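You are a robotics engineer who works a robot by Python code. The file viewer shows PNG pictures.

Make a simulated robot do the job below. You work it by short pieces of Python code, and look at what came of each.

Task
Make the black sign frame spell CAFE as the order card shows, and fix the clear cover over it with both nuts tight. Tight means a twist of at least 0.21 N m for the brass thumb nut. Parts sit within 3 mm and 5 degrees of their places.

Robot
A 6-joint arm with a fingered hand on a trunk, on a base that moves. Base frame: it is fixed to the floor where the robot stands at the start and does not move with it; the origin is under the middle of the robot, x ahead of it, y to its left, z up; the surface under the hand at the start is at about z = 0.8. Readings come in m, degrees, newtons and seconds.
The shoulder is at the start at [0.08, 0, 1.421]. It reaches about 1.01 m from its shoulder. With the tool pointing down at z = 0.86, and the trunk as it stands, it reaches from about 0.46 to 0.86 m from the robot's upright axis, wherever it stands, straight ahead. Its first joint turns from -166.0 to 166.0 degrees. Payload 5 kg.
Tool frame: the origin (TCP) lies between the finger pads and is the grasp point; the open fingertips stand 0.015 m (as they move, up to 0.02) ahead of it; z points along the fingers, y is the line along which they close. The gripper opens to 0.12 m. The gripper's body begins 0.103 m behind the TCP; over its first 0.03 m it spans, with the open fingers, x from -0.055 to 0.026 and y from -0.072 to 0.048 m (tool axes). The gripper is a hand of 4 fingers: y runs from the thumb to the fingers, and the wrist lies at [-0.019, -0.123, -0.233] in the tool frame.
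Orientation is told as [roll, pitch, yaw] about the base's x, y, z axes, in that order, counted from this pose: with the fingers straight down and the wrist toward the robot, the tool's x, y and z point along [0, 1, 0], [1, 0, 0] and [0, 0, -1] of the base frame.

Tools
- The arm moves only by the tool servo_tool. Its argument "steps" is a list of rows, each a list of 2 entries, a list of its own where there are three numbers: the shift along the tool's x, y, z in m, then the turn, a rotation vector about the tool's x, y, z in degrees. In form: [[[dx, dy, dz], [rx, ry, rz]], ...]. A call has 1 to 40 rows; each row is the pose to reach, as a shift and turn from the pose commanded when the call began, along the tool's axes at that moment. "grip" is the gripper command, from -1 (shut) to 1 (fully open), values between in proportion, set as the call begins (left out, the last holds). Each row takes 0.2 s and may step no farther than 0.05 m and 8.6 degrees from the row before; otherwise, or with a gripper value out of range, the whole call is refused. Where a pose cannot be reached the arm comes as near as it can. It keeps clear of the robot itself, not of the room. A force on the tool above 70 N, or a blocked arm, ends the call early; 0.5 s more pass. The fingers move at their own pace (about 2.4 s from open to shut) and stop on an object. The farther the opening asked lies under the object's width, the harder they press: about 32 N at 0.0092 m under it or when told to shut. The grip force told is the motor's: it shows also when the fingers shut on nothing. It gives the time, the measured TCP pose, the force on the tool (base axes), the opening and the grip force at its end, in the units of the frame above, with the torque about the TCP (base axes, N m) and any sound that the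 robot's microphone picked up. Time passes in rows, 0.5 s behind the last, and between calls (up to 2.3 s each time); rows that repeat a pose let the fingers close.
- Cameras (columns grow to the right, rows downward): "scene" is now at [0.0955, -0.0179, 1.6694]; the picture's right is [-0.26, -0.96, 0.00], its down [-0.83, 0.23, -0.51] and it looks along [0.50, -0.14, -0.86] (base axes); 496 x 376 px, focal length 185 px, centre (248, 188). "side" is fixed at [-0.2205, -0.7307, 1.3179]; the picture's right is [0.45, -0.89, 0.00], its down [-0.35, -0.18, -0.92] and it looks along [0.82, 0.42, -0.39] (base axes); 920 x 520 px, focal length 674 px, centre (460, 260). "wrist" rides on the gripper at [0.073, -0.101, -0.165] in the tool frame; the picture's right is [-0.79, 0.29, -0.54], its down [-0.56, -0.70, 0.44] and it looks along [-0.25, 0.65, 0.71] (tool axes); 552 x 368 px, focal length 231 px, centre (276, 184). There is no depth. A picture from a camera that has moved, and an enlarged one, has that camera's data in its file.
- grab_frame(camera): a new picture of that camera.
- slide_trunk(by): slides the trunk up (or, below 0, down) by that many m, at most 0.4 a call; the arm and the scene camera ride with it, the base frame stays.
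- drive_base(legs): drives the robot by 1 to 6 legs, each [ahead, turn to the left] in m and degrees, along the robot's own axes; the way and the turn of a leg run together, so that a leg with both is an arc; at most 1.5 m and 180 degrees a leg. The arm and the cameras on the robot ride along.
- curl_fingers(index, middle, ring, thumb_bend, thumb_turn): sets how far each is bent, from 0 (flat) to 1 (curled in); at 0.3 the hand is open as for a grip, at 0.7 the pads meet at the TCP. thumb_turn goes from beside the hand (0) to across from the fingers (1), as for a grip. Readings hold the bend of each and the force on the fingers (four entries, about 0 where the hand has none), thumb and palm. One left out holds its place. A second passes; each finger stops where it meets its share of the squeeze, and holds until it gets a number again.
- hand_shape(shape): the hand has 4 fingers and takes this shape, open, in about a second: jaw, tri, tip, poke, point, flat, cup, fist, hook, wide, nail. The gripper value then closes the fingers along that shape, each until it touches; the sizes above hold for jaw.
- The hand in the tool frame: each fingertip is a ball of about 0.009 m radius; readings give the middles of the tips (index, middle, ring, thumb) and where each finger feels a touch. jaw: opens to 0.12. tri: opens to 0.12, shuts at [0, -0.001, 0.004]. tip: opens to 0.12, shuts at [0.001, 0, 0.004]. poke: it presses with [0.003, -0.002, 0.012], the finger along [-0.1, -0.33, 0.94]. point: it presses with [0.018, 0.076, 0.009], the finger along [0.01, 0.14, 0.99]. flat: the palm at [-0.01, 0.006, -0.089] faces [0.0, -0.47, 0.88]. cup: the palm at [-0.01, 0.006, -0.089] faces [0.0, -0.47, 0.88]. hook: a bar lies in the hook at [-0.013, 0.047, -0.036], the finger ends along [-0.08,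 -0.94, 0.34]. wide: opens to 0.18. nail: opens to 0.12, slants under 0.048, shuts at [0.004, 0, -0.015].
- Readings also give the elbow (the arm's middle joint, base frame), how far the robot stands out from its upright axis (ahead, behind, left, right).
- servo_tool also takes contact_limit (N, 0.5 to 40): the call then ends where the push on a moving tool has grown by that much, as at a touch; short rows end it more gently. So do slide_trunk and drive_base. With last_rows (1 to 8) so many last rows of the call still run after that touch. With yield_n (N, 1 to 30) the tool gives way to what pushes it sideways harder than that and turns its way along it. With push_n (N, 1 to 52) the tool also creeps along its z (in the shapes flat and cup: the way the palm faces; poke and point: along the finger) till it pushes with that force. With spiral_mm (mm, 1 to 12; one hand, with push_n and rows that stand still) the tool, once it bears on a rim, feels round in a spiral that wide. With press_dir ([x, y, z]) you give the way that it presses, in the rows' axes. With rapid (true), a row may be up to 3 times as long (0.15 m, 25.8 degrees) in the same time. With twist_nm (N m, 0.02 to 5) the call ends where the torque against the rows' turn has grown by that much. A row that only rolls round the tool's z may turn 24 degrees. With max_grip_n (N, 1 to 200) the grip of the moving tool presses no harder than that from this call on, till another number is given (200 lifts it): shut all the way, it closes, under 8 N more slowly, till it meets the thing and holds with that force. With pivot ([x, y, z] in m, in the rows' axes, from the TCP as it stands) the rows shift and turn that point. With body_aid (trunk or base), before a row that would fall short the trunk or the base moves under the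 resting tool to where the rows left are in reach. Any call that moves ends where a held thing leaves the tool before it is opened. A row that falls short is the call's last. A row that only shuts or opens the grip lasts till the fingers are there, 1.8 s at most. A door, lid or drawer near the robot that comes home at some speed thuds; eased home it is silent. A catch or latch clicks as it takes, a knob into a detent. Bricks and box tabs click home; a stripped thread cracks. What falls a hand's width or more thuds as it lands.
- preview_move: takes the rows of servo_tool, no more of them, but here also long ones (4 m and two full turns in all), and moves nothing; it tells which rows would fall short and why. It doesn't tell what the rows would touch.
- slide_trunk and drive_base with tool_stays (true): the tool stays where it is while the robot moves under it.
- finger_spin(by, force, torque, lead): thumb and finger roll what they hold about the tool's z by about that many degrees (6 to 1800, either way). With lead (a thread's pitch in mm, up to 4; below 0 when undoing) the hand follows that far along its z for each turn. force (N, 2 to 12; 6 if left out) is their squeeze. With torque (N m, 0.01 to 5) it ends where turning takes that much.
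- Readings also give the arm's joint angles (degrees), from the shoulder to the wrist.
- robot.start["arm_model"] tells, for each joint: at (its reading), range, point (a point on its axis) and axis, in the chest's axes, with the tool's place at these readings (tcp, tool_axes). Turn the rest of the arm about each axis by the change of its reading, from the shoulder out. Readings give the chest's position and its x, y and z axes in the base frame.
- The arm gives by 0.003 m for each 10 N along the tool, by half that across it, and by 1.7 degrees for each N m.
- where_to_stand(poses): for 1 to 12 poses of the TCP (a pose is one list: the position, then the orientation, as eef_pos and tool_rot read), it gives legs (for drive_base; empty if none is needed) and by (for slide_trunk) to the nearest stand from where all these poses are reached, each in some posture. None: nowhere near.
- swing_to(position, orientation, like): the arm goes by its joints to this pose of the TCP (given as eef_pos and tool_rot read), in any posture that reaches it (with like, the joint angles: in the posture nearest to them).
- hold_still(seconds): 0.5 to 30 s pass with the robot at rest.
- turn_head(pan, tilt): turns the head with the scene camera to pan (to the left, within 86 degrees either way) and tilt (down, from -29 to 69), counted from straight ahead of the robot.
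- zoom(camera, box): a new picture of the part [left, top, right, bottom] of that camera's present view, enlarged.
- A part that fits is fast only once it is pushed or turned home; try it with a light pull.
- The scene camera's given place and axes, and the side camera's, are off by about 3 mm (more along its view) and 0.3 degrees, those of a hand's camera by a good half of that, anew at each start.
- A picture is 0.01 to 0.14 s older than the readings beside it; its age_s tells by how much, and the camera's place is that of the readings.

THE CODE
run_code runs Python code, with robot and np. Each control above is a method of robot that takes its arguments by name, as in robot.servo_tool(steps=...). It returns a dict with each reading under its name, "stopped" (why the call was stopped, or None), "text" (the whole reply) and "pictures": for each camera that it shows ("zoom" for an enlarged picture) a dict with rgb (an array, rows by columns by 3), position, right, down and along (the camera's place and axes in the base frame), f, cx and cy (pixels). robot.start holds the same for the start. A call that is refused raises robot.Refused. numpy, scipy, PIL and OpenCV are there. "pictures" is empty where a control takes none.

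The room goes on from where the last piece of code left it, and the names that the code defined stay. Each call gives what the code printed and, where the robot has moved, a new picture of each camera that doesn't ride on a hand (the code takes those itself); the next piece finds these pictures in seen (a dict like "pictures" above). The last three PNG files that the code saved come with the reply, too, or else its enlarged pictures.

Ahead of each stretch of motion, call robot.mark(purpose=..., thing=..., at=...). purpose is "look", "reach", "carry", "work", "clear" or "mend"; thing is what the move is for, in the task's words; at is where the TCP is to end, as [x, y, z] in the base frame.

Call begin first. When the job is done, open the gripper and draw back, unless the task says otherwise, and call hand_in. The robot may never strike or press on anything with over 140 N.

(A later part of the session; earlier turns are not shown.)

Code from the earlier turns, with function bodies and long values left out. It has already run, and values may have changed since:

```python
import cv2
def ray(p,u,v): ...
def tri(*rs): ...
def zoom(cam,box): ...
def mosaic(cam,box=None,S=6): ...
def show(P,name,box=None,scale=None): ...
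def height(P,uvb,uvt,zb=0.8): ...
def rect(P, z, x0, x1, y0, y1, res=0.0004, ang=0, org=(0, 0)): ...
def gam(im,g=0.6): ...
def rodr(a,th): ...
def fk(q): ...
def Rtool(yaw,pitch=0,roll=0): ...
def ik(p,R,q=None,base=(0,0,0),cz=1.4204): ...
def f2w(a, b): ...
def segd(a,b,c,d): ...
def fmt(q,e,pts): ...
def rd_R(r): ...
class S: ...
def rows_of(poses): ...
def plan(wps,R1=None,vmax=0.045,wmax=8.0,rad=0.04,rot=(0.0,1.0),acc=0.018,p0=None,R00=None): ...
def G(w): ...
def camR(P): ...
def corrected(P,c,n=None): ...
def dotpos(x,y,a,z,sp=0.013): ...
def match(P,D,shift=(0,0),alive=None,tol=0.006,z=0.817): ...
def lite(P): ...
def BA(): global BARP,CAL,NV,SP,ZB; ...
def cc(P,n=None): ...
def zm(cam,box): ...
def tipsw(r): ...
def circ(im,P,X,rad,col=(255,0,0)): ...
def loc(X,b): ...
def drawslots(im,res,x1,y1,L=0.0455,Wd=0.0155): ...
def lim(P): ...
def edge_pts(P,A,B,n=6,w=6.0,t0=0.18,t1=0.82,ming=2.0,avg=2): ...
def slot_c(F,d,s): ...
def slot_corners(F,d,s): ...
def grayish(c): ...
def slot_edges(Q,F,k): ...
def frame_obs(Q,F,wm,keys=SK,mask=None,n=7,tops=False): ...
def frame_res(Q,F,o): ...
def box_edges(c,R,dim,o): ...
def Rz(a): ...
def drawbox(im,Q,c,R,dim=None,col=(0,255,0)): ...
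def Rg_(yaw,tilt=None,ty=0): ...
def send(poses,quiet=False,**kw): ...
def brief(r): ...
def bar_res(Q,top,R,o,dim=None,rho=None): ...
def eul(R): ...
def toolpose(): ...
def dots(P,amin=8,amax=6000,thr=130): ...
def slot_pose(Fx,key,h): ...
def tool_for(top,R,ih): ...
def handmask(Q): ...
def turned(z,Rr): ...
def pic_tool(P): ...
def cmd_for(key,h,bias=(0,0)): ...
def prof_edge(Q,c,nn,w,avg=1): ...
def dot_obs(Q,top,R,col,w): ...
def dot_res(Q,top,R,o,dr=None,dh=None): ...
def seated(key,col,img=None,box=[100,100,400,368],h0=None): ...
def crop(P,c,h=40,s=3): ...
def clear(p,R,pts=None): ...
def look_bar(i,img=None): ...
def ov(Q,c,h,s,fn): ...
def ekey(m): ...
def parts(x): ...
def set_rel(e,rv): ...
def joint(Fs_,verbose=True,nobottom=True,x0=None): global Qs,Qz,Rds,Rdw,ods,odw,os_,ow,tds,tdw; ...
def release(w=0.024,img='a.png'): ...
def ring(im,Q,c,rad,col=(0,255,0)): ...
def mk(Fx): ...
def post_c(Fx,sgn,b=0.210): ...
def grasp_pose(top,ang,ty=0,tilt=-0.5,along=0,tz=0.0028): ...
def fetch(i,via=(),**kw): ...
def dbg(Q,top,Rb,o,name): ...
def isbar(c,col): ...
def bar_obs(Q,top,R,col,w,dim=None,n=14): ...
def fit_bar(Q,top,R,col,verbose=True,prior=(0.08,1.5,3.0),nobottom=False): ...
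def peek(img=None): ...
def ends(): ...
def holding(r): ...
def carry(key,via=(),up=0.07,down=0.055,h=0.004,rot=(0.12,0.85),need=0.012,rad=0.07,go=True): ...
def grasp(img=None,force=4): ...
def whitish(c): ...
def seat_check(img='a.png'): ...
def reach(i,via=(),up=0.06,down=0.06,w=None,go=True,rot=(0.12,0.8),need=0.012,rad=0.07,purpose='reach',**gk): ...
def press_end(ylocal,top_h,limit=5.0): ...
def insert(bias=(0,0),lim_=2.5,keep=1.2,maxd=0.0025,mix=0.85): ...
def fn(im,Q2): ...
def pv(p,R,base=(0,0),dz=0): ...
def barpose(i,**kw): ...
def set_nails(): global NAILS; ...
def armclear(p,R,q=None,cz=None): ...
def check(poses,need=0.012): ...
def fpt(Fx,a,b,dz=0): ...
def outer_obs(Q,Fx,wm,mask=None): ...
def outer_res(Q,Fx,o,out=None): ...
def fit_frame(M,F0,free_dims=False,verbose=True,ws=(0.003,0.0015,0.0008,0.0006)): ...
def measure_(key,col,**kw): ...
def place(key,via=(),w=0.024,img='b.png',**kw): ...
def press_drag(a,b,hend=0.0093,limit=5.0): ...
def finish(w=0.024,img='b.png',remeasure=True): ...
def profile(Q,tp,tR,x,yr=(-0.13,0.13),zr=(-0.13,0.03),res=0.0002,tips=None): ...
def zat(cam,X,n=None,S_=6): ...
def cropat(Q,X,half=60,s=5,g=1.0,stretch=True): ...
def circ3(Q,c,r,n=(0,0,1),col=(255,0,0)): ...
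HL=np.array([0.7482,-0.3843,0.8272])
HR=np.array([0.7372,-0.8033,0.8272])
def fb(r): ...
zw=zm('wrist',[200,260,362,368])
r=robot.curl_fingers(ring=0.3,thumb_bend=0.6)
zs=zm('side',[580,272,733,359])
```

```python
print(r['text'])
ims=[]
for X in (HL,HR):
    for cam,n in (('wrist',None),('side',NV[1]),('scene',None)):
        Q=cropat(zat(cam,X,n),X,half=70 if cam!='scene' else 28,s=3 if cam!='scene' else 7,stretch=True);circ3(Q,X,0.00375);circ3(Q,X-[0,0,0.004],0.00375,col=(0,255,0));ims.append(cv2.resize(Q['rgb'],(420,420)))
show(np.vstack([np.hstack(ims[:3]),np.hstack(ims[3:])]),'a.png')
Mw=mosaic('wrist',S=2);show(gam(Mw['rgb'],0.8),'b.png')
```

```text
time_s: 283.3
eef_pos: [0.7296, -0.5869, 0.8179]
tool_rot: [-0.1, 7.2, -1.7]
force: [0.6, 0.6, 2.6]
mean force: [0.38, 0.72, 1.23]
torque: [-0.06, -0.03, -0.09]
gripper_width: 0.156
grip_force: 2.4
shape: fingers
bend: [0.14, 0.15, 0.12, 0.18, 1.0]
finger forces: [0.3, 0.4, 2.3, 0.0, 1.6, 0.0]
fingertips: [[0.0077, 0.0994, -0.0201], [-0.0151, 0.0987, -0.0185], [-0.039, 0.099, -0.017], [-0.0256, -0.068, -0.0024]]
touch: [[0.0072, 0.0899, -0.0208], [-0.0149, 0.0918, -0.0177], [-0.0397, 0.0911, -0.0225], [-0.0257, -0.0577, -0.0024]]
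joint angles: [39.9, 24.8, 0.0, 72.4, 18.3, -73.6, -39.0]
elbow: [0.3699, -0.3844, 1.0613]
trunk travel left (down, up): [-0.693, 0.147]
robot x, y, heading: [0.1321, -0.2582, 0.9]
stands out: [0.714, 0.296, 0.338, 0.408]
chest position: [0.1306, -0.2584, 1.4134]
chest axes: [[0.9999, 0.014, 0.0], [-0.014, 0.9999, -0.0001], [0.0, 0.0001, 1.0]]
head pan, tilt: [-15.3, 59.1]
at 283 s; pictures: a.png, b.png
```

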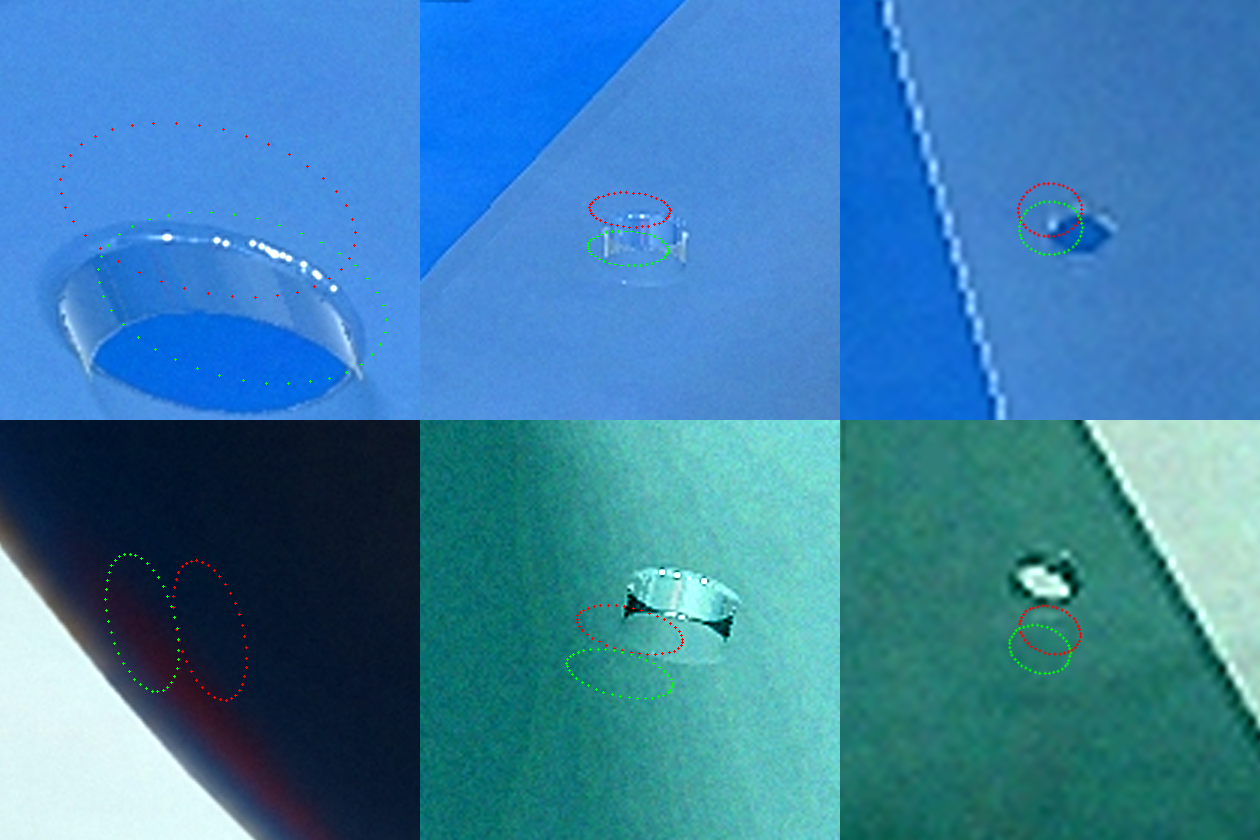

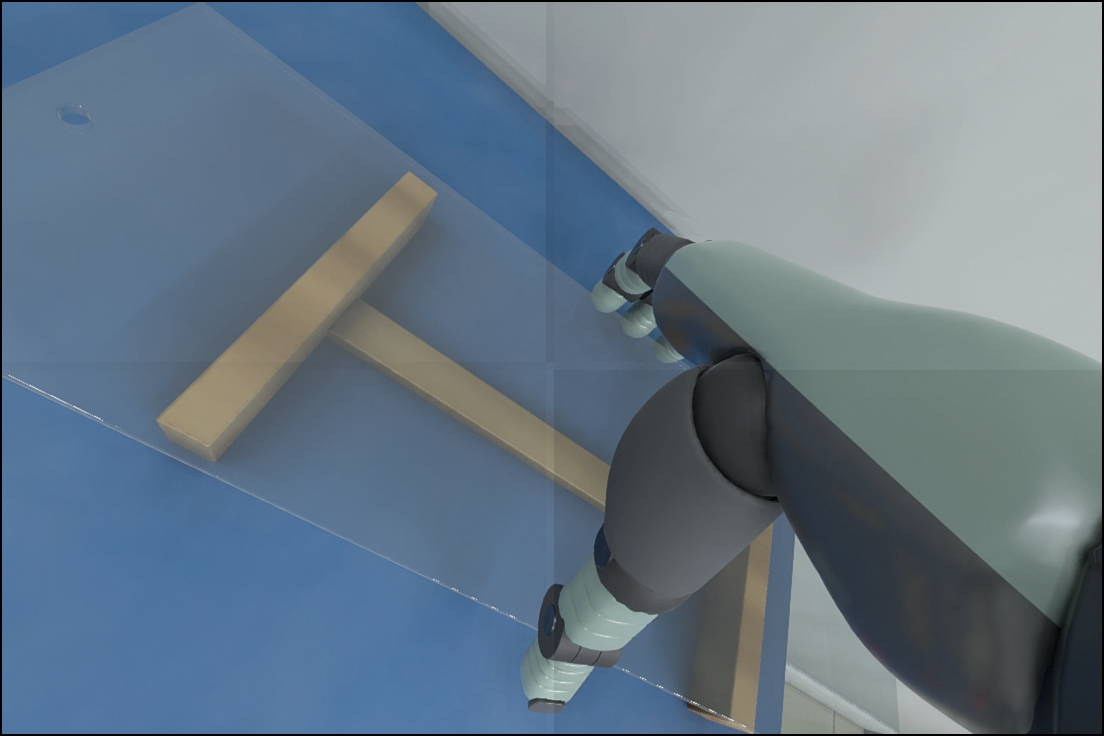

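```python
def pick(cam,X,n,half,s,uv,size=420):
    Q=cropat(zat(cam,X,n),X,half=half,s=s);k=2*half*s/size
    return ray(Q,uv[0]*k,uv[1]*k)
A,e=tri(pick('side',HL,NV[1],70,3,(225,246)),pick('scene',HL,None,28,7,(238,232)),pick('wrist',HL,None,70,3,(226,361)));print(A,e)
B,e=tri(pick('side',HR,NV[1],70,3,(259,196)),pick('scene',HR,None,28,7,(205,160)));print(B,e)
d=A-B;print((A+B)/2,np.linalg.norm(d),np.degrees(np.arctan2(-d[0],d[1])), S.p)
```

```text
[ 0.745  -0.3871  0.8253] [9.950113844774481e-05, 0.0004448157731953718, 0.0005288211233494849]
[ 0.7457 -0.8072  0.8251] [0.0002028220116486174, 0.00020282201164896726]
[ 0.7454 -0.5971  0.8252] 0.4201031053267267 0.09739061762582475 [ 0.7282 -0.587   0.8182]
at 283 s; pictures: 1408_zoom.png, 1410_zoom.png, 1412_zoom.png
```

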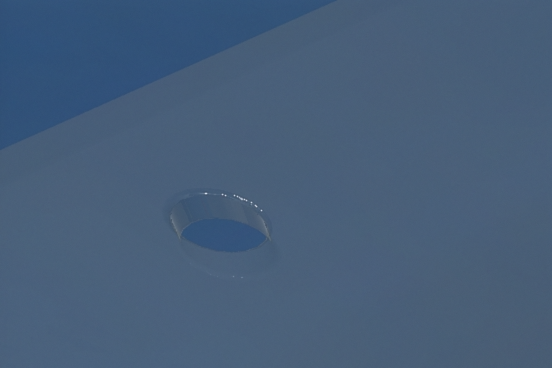

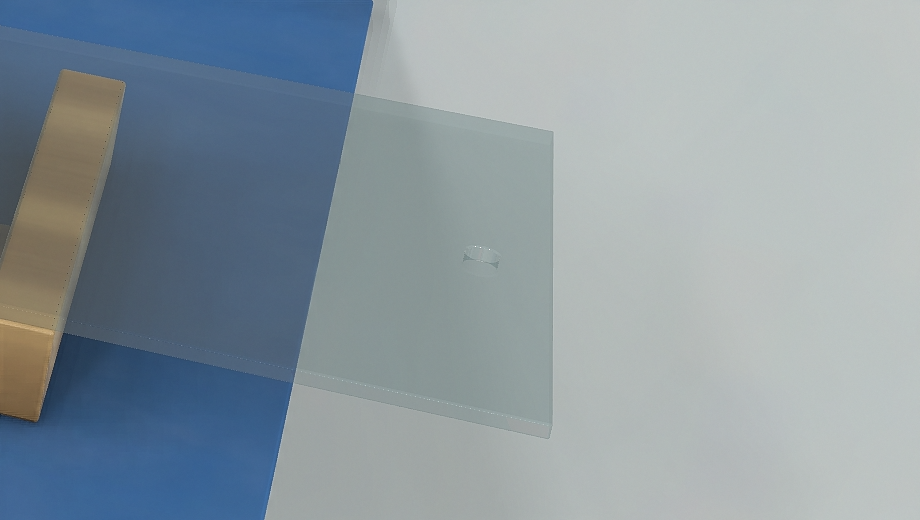

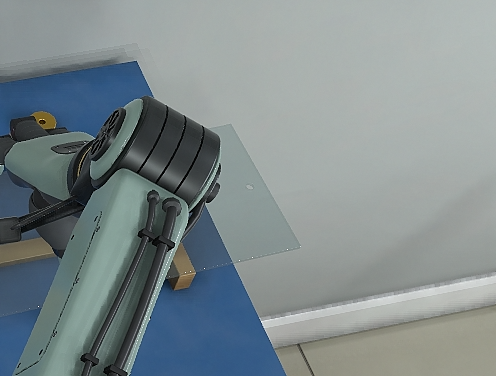

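```python
COV=dict(c=np.array([0.7454,-0.5971,0.8272]),yaw=np.radians(0.1));Rc=Rz(COV['yaw'])
pg=COV['c']+Rc@[0.001,0.005,0.002-0.0112];Rg=Rtool(0.1,0.0)
robot.mark(purpose='mend',thing='clear cover',at=list(map(float,pg)))
r=robot.hand_shape(shape='wide');S.r=r;fb(r)
poses=plan([pg],Rg,vmax=0.012,wmax=4,acc=0.008);assert check(poses)
r=send(poses);fb(r)
r=send([(S.p,S.R)],grip=-1,max_grip_n=22);fb(r)
zs=zm('side',[580,272,733,359]);show(zs['rgb'],'b.png')
Mw=mosaic('wrist',S=2);show(gam(Mw['rgb'],0.8),'a.png')
```

```text
{'time_s': 284.2, 'eef_pos': [0.7286, -0.5865, 0.8174], 'tool_rot': [0.1, 7.3, -1.7], 'force': [0.4, 0.4, 0.2], 'mean force': None, 'torque': [0.0, -0.01, -0.04], 'gripper_width': 0.1731, 'grip_force': 0.2, 'bend': [0.14, 0.15, 0.11, 0.1, 1.0], 'finger forces': [0.7, 0.2, 0.0, 0.0, 0.0, 0.0], 'fingertips': [[0.0077, 0.0994, -0.0201], [-0.0152, 0.1007, -0.0193], [-0.0386, 0.1021, -0.0194], [-0.0258, -0.0705, -0.0052]], 'touch': [[0.0074, 0.0908, -0.022], None, None, None], 'stopped': None}
rows 3 ik 0.0000 forearm-card 0.219 hand-card 0.281 cam j6min -71 j4min 71 dq 2 every row is in reach
STOP: stopped in row 2: the held thing left the tool; the commanded pose is now the measured one
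t 285.3 pos [0.729, -0.5864, 0.8175] rot [-0.1, 7.0, -1.8] F [2.0, 0.4, 0.5] w 0.173 gf 0.0 ff [0.4, 0.1, 0.1, 0.0, 0.0, 0.1] err [0. 0. 0.] cz 1.4134 [[0.0076, 0.0895, -0.022], None, None, None] 
{'time_s': 285.3, 'eef_pos': [0.729, -0.5864, 0.8175], 'tool_rot': [-0.1, 7.0, -1.8], 'force': [2.0, 0.4, 0.5], 'mean force': None, 'torque': [0.0, -0.04, -0.03], 'gripper_width': 0.173, 'grip_force': 0.0, 'bend': [0.14, 0.15, 0.12, 0.07, 1.0], 'finger forces': [0.4, 0.1, 0.1, 0.0, 0.0, 0.1], 'fingertips': [[0.0077, 0.0994, -0.0201], [-0.015, 0.0996, -0.0184], [-0.0379, 0.1013, -0.0202], [-0.0153, -0.0866, -0.0109]], 'touch': [[0.0076, 0.0895, -0.022], None, None, None], 'stopped': 'stopped in row 2: the held thing left the tool; the commanded pose is now the measured one'}
t 287.6 pos [0.7291, -0.5863, 0.8177] rot [0.0, 6.9, -1.8] F [1.36, -0.24, 0.47] w 0.1656 gf 22.1 ff [5.4, 2.0, 1.8, 0.0, 7.3, 0.0] err [0.1 0.1 0.2] cz 1.4134 [[0.0082, 0.0824, -0.0172], [-0.0147, 0.0833, -0.0174], [-0.0362, 0.0842, -0.0181], [0.0005, -0.0658, -0.004]] 
{'time_s': 287.6, 'eef_pos': [0.7291, -0.5863, 0.8177], 'tool_rot': [0.0, 6.9, -1.8], 'force': [0.8, 0.5, -0.1], 'mean force': [1.36, -0.24, 0.47], 'torque': [0.03, -0.16, 0.01], 'gripper_width': 0.1656, 'grip_force': 22.1, 'bend': [0.21, 0.21, 0.18, 0.05, 1.0], 'finger forces': [5.4, 2.0, 1.8, 0.0, 7.3, 0.0], 'fingertips': [[0.0071, 0.0887, -0.0129], [-0.0137, 0.0882, -0.0116], [-0.0362, 0.0908, -0.0153], [0.0013, -0.0751, -0.0026]], 'touch': [[0.0082, 0.0824, -0.0172], [-0.0147, 0.0833, -0.0174], [-0.0362, 0.0842, -0.0181], [0.0005, -0.0658, -0.004]], 'stopped': None}
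at 288 s; pictures: scene, side, b.png, a.png
```

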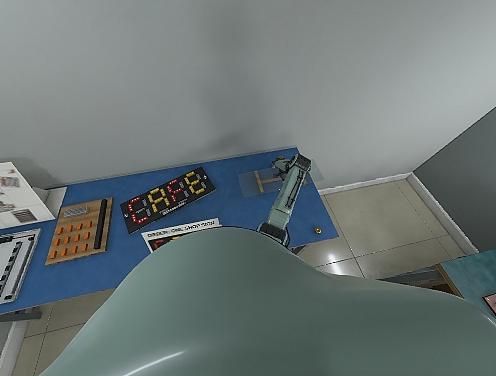

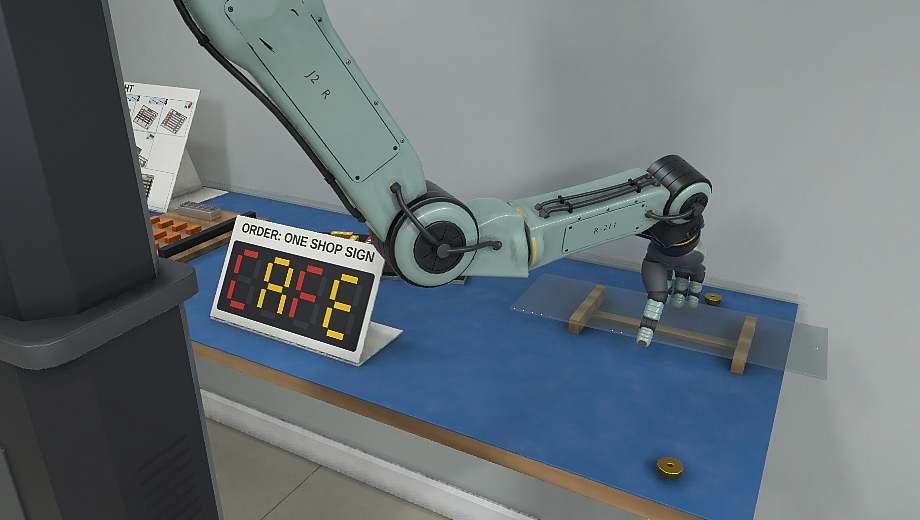

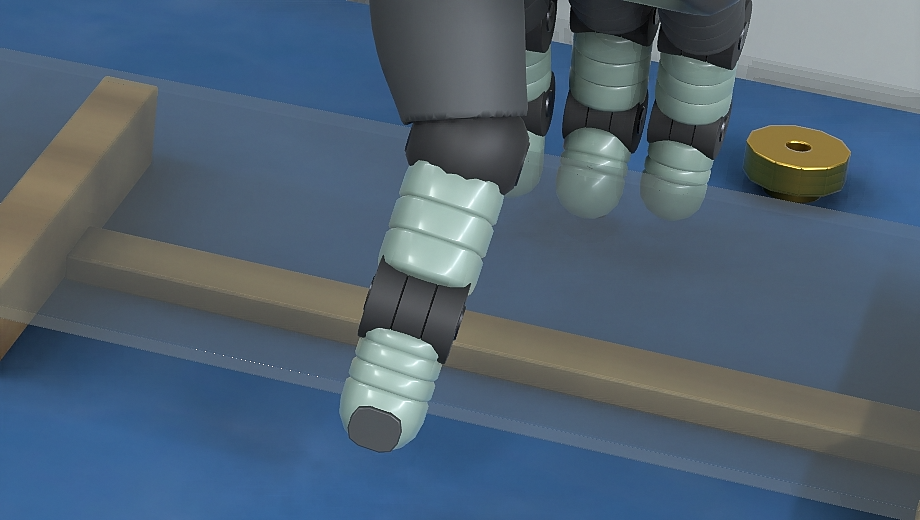

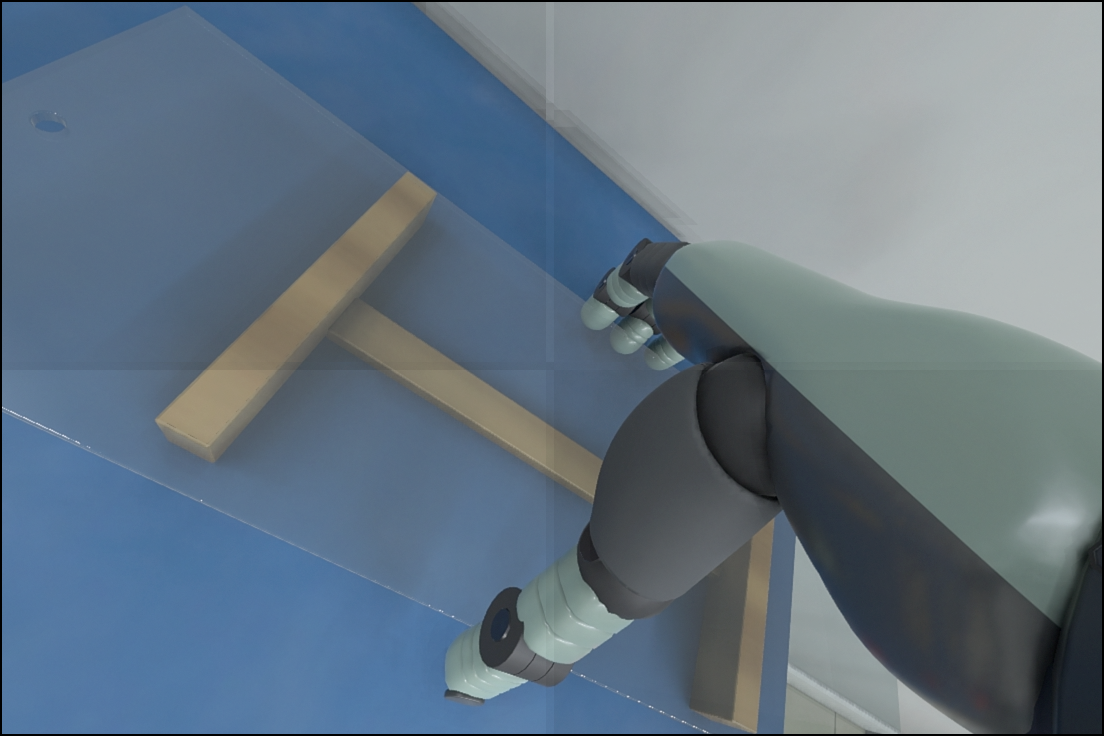

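```python
S.p=np.array([0.7288,-0.5864,0.8176]);S.R=Rtool(-1.8,6.95,-0.05)
robot.mark(purpose='carry',thing='clear cover',at=[0.77,0.01,0.85])
r=send([(S.p+[0,0,z_],S.R) for z_ in (0.002,0.005,0.009,0.012)]);fb(r)
zs=zm('side',[500,255,850,400]);show(zs['rgb'],'b.png',scale=1.4)
Mw=mosaic('wrist',S=2);show(gam(Mw['rgb'],0.8),'a.png')
```

```text
t 288.9 pos [0.7285, -0.5872, 0.8292] rot [0.0, 7.5, -1.8] F [1.7, 0.6, 2.5] w 0.1541 gf 22.2 ff [3.5, 0.6, 0.0, 0.0, 3.9, 0.0] err [-0.3 -0.8 -0.4] cz 1.4135 [[0.0082, 0.0751, -0.0111], [-0.0139, 0.0749, -0.012], None, [-0.0043, -0.0664, 0.0103]] 
{'time_s': 288.9, 'eef_pos': [0.7285, -0.5872, 0.8292], 'tool_rot': [0.0, 7.5, -1.8], 'force': [1.7, 0.6, 2.5], 'mean force': None, 'torque': [0.01, 0.3, -0.03], 'gripper_width': 0.1541, 'grip_force': 22.2, 'bend': [0.26, 0.24, 0.19, 0.09, 1.0], 'finger forces': [3.5, 0.6, 0.0, 0.0, 3.9, 0.0], 'fingertips': [[0.0078, 0.0826, -0.0085], [-0.014, 0.0823, -0.0068], [-0.0353, 0.0891, -0.0151], [0.0001, -0.0631, 0.0011]], 'touch': [[0.0082, 0.0751, -0.0111], [-0.0139, 0.0749, -0.012], None, [-0.0043, -0.0664, 0.0103]], 'stopped': None}
at 289 s; pictures: scene, side, b.png, a.png
```

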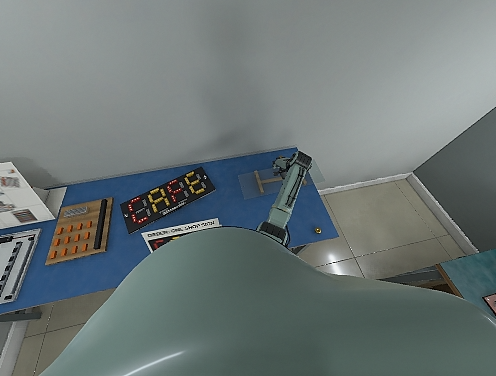

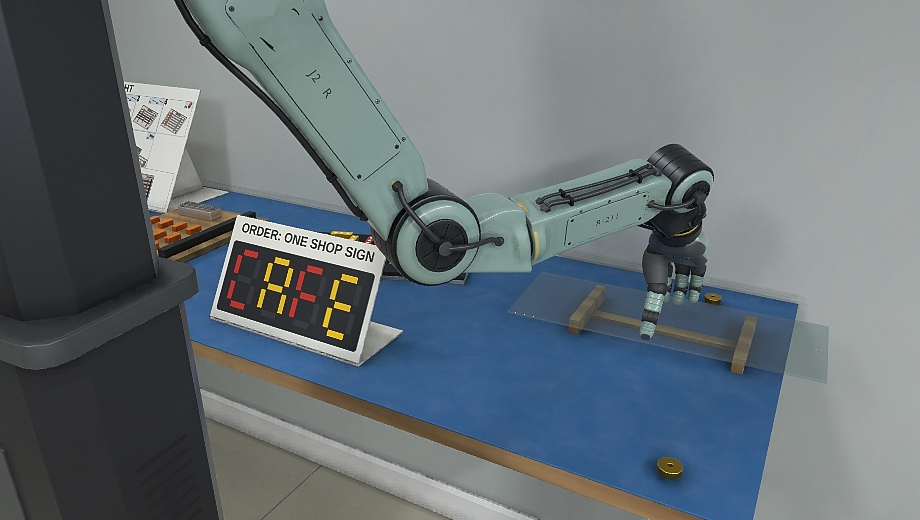

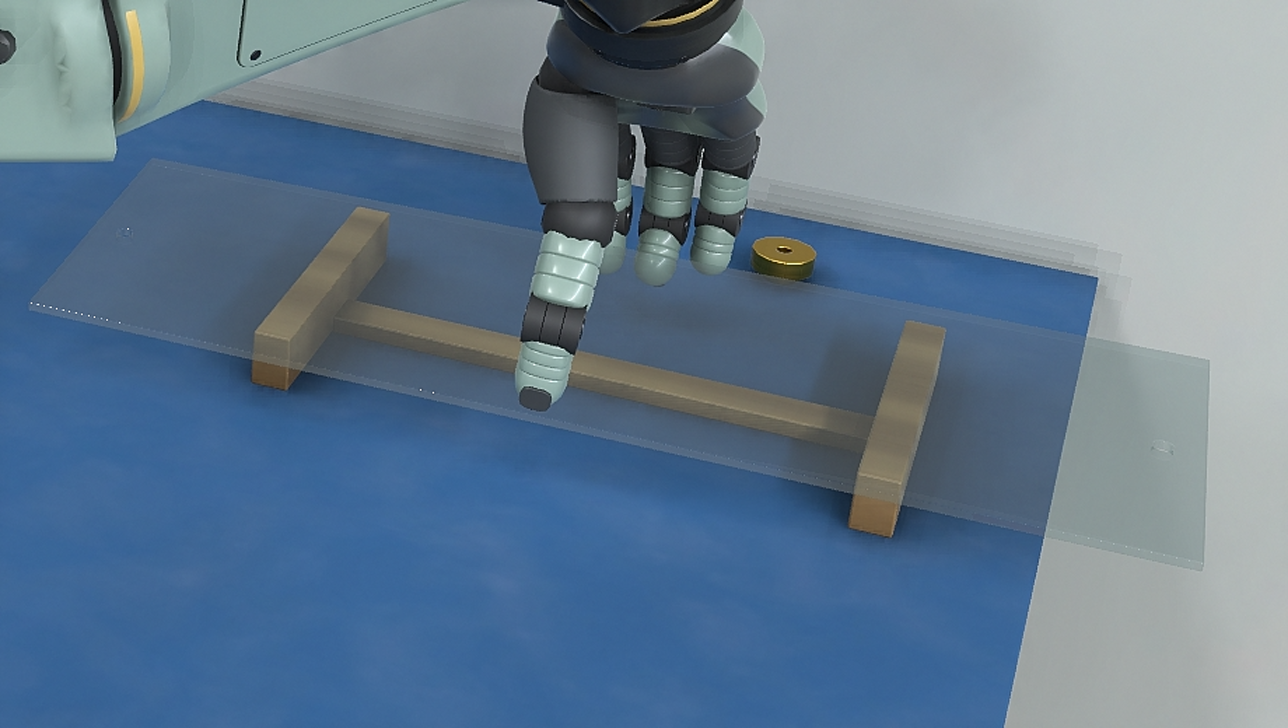

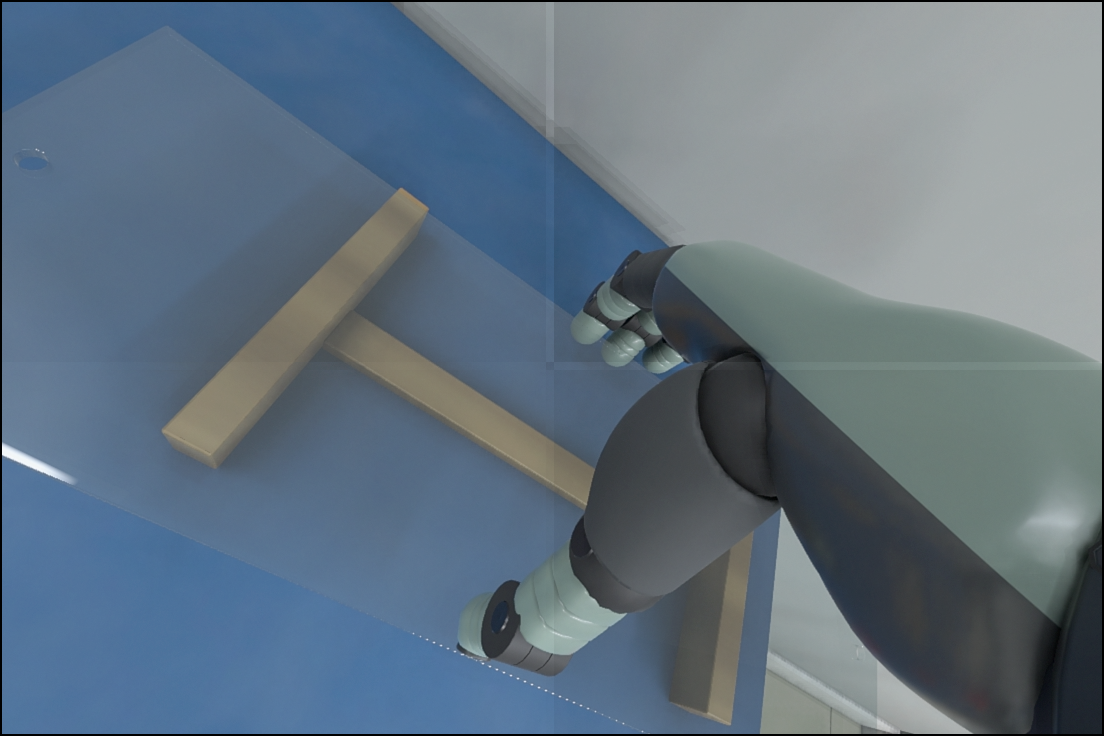

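```python
Qw=cc(Mw);tp,tR=pic_tool(Mw)
def ontool(Q,tp,tR,u,v,x):
    o,d=ray(Q,u,v);o=tR.T@(o-tp);d=tR.T@d;return o+d*(x-o[0])/d[0]
for nm,uv,tip in (('full',(493,663),(-0.1003,-0.0186)),('closed',(502,622),(-0.0751,-0.0026)),('now',(500,617),(-0.0631,0.0011)),('curl',(539,610),(-0.0681,-0.0011))):
    for x in ((0.012,0.014,0.016) if nm!='curl' else (-0.006,-0.003,0)):
        J=ontool(Qw,tp,tR,*uv,x);d=np.array(tip)-J[1:];print(nm,x,J,round(np.linalg.norm(d),4),round(np.degrees(np.arctan2(-d[0],d[1])),1))
zw=zm('wrist',[190,255,352,363]);show(gam(zw['rgb'],0.8),'a.png',scale=1.6)
zs=zm('side',[580,272,733,359]);show(zs['rgb'],'b.png')
zs=zm('scene',[245,140,328,203]);show(zs['rgb'],'c.png',scale=2)
```

```text
full 0.012 [ 0.012  -0.0791 -0.0352] 0.0269 51.9
full 0.014 [ 0.014  -0.0798 -0.0394] 0.0292 44.6
full 0.016 [ 0.016  -0.0804 -0.0436] 0.0319 38.5
closed 0.012 [ 0.012  -0.069  -0.0324] 0.0304 11.5
closed 0.014 [ 0.014  -0.07   -0.0367] 0.0345 8.5
closed 0.016 [ 0.016  -0.071  -0.0409] 0.0386 6.1
now 0.012 [ 0.012  -0.0676 -0.0301] 0.0315 -8.2
now 0.014 [ 0.014  -0.0686 -0.0344] 0.036 -8.9
now 0.016 [ 0.016  -0.0697 -0.0388] 0.0404 -9.4
curl -0.006 [-0.006  -0.0576 -0.0179] 0.0198 32.2
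curl -0.003 [-0.003  -0.0591 -0.0233] 0.024 21.9
curl 0 [ 0.     -0.0607 -0.0288] 0.0287 14.9
at 289 s; pictures: a.png, b.png, c.png
```

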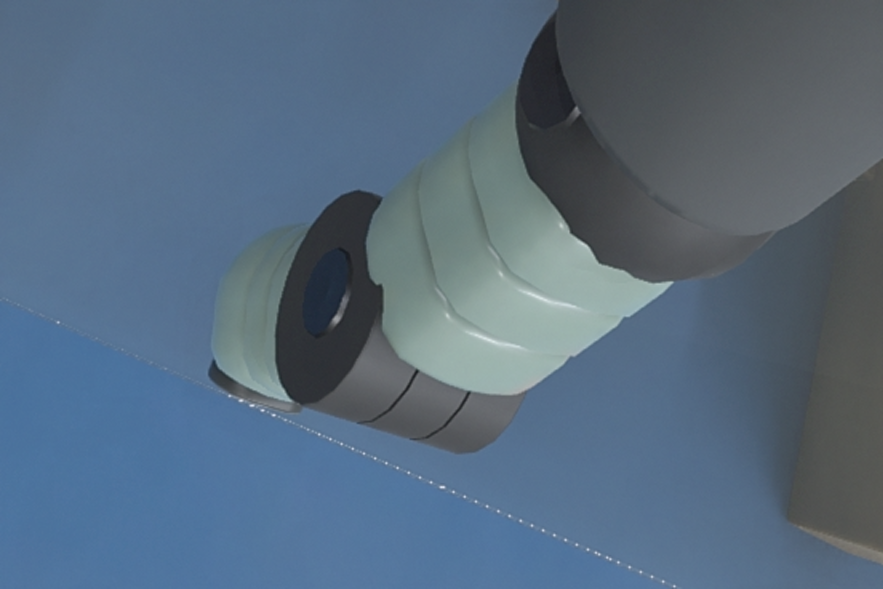

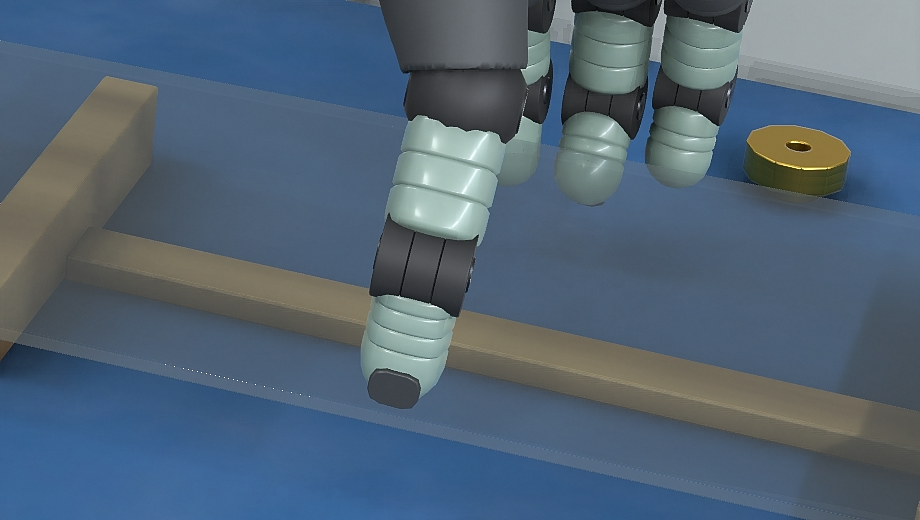

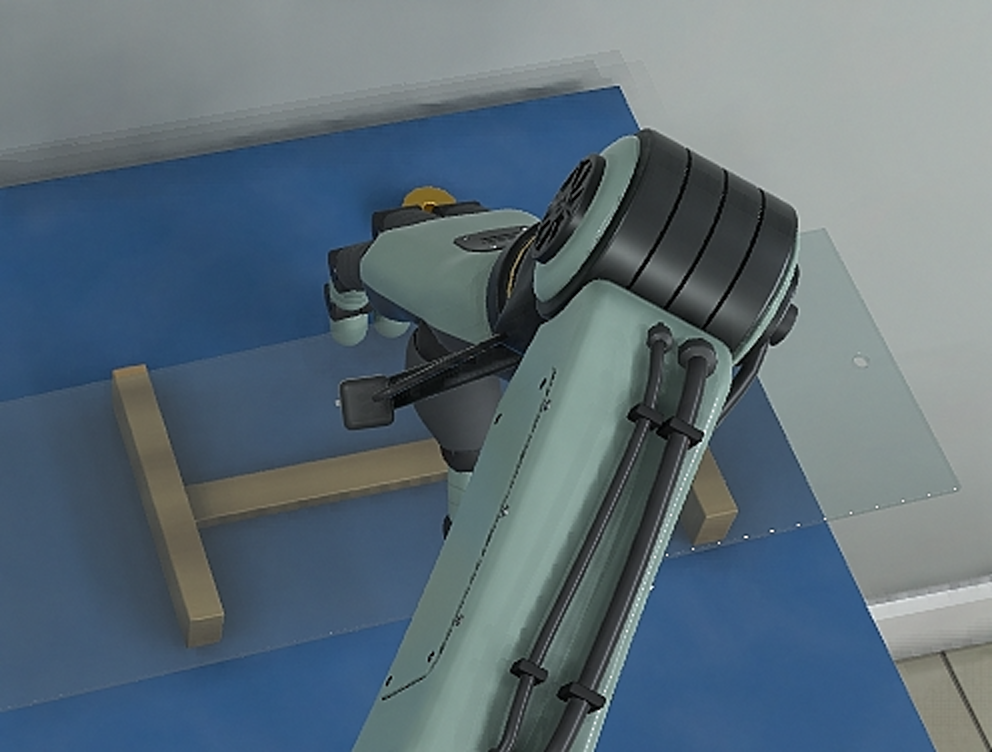

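```python
robot.mark(purpose='mend',thing='clear cover',at=list(map(float,S.p)))
r=send([(S.p,S.R)],grip=1);fb(r)
HL=np.array([0.729,-0.387,0.8252]);HR=np.array([0.729,-0.807,0.8252])
def holeviews(HL,HR,name='a.png',cams=(('wrist',None),('side',NV[1]),('scene',None))):
    ims=[];QQ={}
    for j,X in enumerate((HL,HR)):
        for cam,n in cams:
            Q=cropat(zat(cam,X,n),X,half=70 if cam!='scene' else 30,s=3 if cam!='scene' else 7,stretch=True);QQ[j,cam]=dict(Q);circ3(Q,X,0.00375);ims.append(Q['rgb'])
    show(np.vstack([np.hstack(ims[:len(cams)]),np.hstack(ims[len(cams):])]),name);return QQ
QQ=holeviews(HL,HR)
Mw=mosaic('wrist',S=2);show(gam(Mw['rgb'],0.8),'b.png')
```

```text
t 289.9 pos [0.7285, -0.5874, 0.8284] rot [0.1, 7.3, -1.8] F [0.51, 0.15, 1.18] w 0.1795 gf 0.1 ff [0.0, 0.0, 0.1, 0.0, 0.1, 0.0] err [-0.3 -1.  -1.2] cz 1.4134  
{'time_s': 289.9, 'eef_pos': [0.7285, -0.5874, 0.8284], 'tool_rot': [0.1, 7.3, -1.8], 'force': [0.0, -0.7, -0.3], 'mean force': [0.51, 0.15, 1.18], 'torque': [-0.02, 0.0, 0.01], 'gripper_width': 0.1795, 'grip_force': 0.1, 'bend': [0.14, 0.16, 0.13, 0.0, 1.0], 'finger forces': [0.0, 0.0, 0.1, 0.0, 0.1, 0.0], 'fingertips': [[0.008, 0.099, -0.0187], [-0.0136, 0.0992, -0.0184], [-0.0361, 0.0981, -0.0231], [0.0005, -0.1019, -0.0193]], 'touch': None, 'stopped': None}
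at 290 s; pictures: scene, side, a.png, b.png
```

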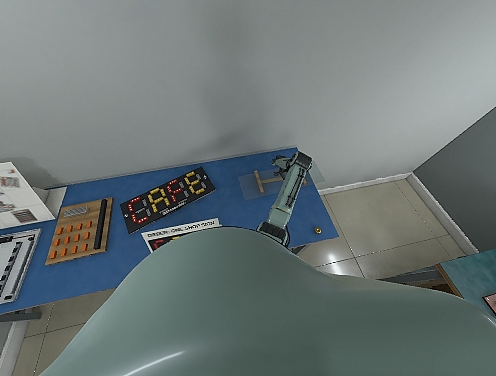

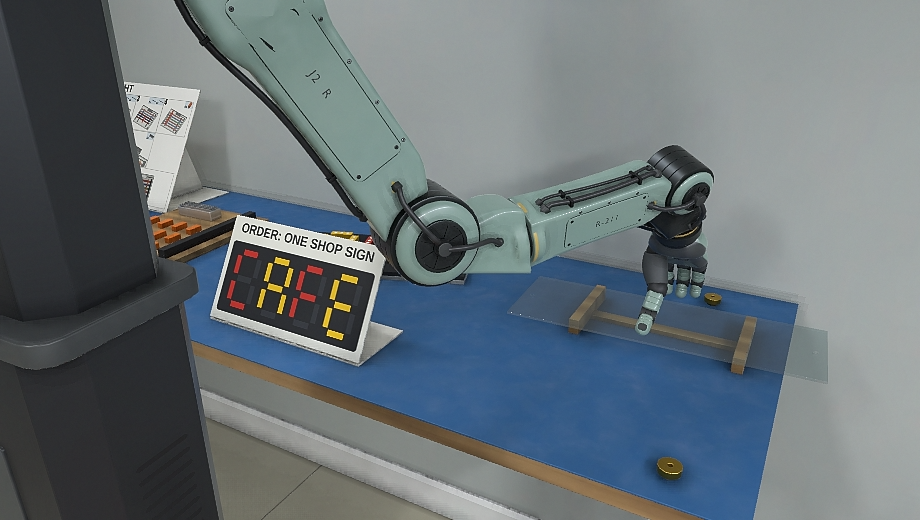

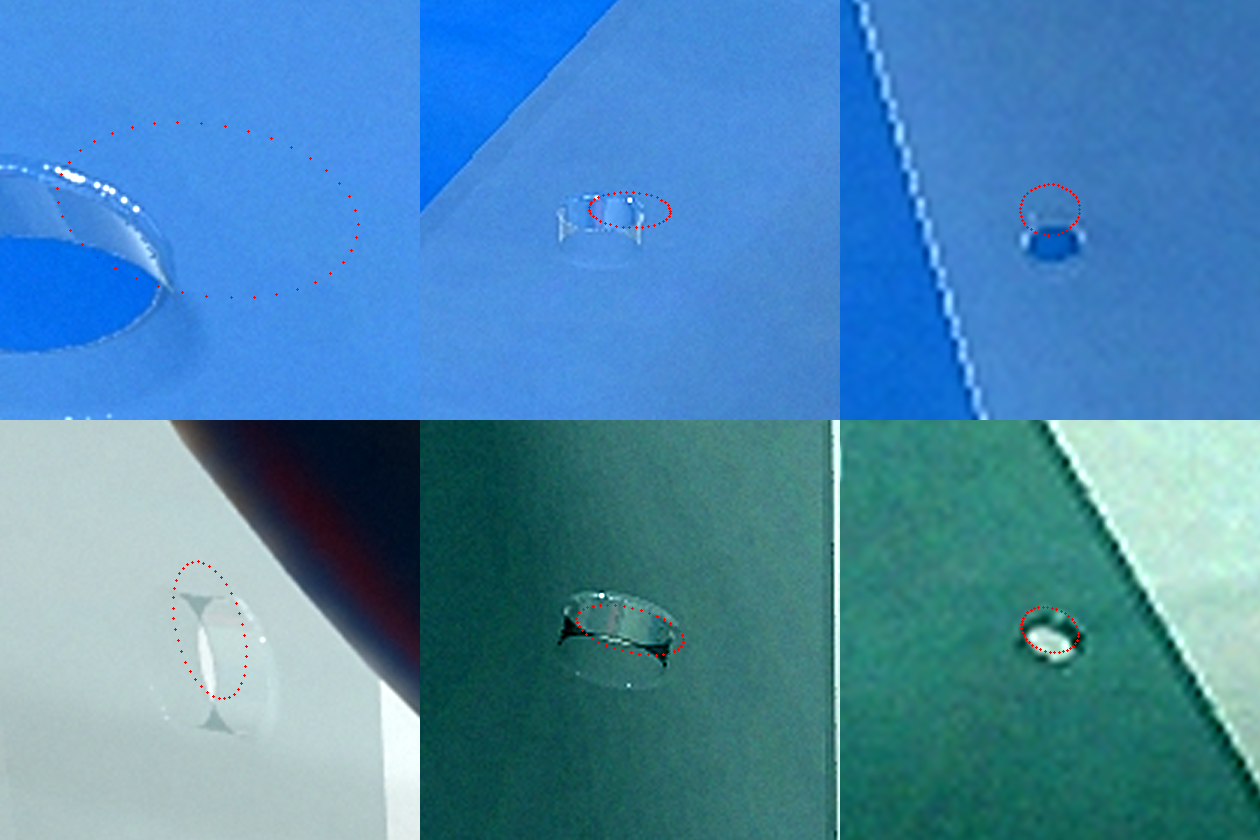

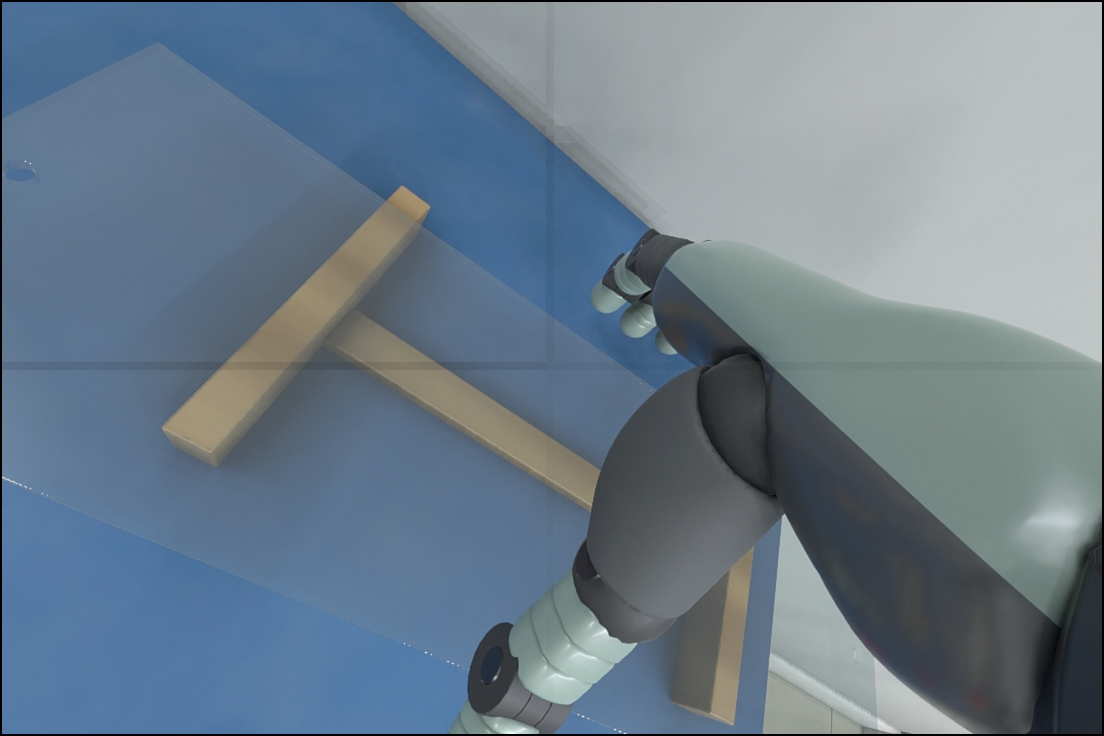

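```python
A,e=tri(ray(QQ[0,'side'],180,231),ray(QQ[0,'scene'],213,244),ray(QQ[0,'wrist'],25,293));print(A,e)
B,e=tri(ray(QQ[1,'side'],194,218),ray(QQ[1,'scene'],207,220),ray(QQ[1,'wrist'],207,240));print(B,e)
d=A-B;COV=dict(c=np.r_[(A+B)[:2]/2,0.8272],yaw=np.arctan2(-d[0],d[1]));print(COV['c'],np.degrees(COV['yaw']))
Rc=Rz(COV['yaw'])
# fingers' inner faces stand 0.091 ahead of the TCP at this lean; leave them 1.5 mm behind the far edge
pg=COV['c']+Rc@[0.075+0.0015-0.0905,0.005,0.002-0.018]+[0.0003,0.0006,0.0004];Rg=Rtool(np.degrees(COV['yaw'])+0.6,3.0)
poses=plan([pg+[0.005,0,0.008],pg],Rg,vmax=0.012,wmax=3,acc=0.008,rad=0.01);assert check(poses);print(pg)
robot.mark(purpose='mend',thing='clear cover',at=list(map(float,pg)))
r=send(poses);fb(r);assert not r['stopped']
zs=zm('side',[580,272,733,359]);show(zs['rgb'],'b.png')
Mw=mosaic('wrist',S=2);show(gam(Mw['rgb'],0.8),'a.png')
```

```text
[ 0.7233 -0.3862  0.8254] [2.105700879741506e-05, 0.0005602494994801839, 0.0005713480663683817]
[ 0.7271 -0.8059  0.8254] [0.00022326295369673726, 0.00031121230367114194, 0.0002439609967545299]
[ 0.7252 -0.596   0.8272] 0.5287408206859732
rows 4 ik 0.0000 forearm-card 0.219 hand-card 0.275 cam j6min -74 j4min 75 dq 2 every row is in reach
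[ 0.7115 -0.5906  0.8116]
t 291.1 pos [0.7115, -0.5922, 0.8121] rot [0.0, 3.3, 1.0] F [0.2, 0.4, 1.1] w 0.1795 gf 0.0 ff [0.0, 0.0, 0.0, 0.0, 0.1, 0.0] err [ 0.  -1.6  0.5] cz 1.4134  
{'time_s': 291.1, 'eef_pos': [0.7115, -0.5922, 0.8121], 'tool_rot': [0.0, 3.3, 1.0], 'force': [0.2, 0.4, 1.1], 'mean force': None, 'torque': [0.0, 0.01, -0.01], 'gripper_width': 0.1795, 'grip_force': 0.0, 'bend': [0.14, 0.16, 0.12, 0.0, 1.0], 'finger forces': [0.0, 0.0, 0.0, 0.0, 0.1, 0.0], 'fingertips': [[0.008, 0.099, -0.0187], [-0.0136, 0.0992, -0.0184], [-0.0361, 0.0981, -0.0231], [0.0005, -0.1019, -0.0193]], 'touch': None, 'stopped': None}
at 291 s; pictures: scene, side, b.png, a.png
```

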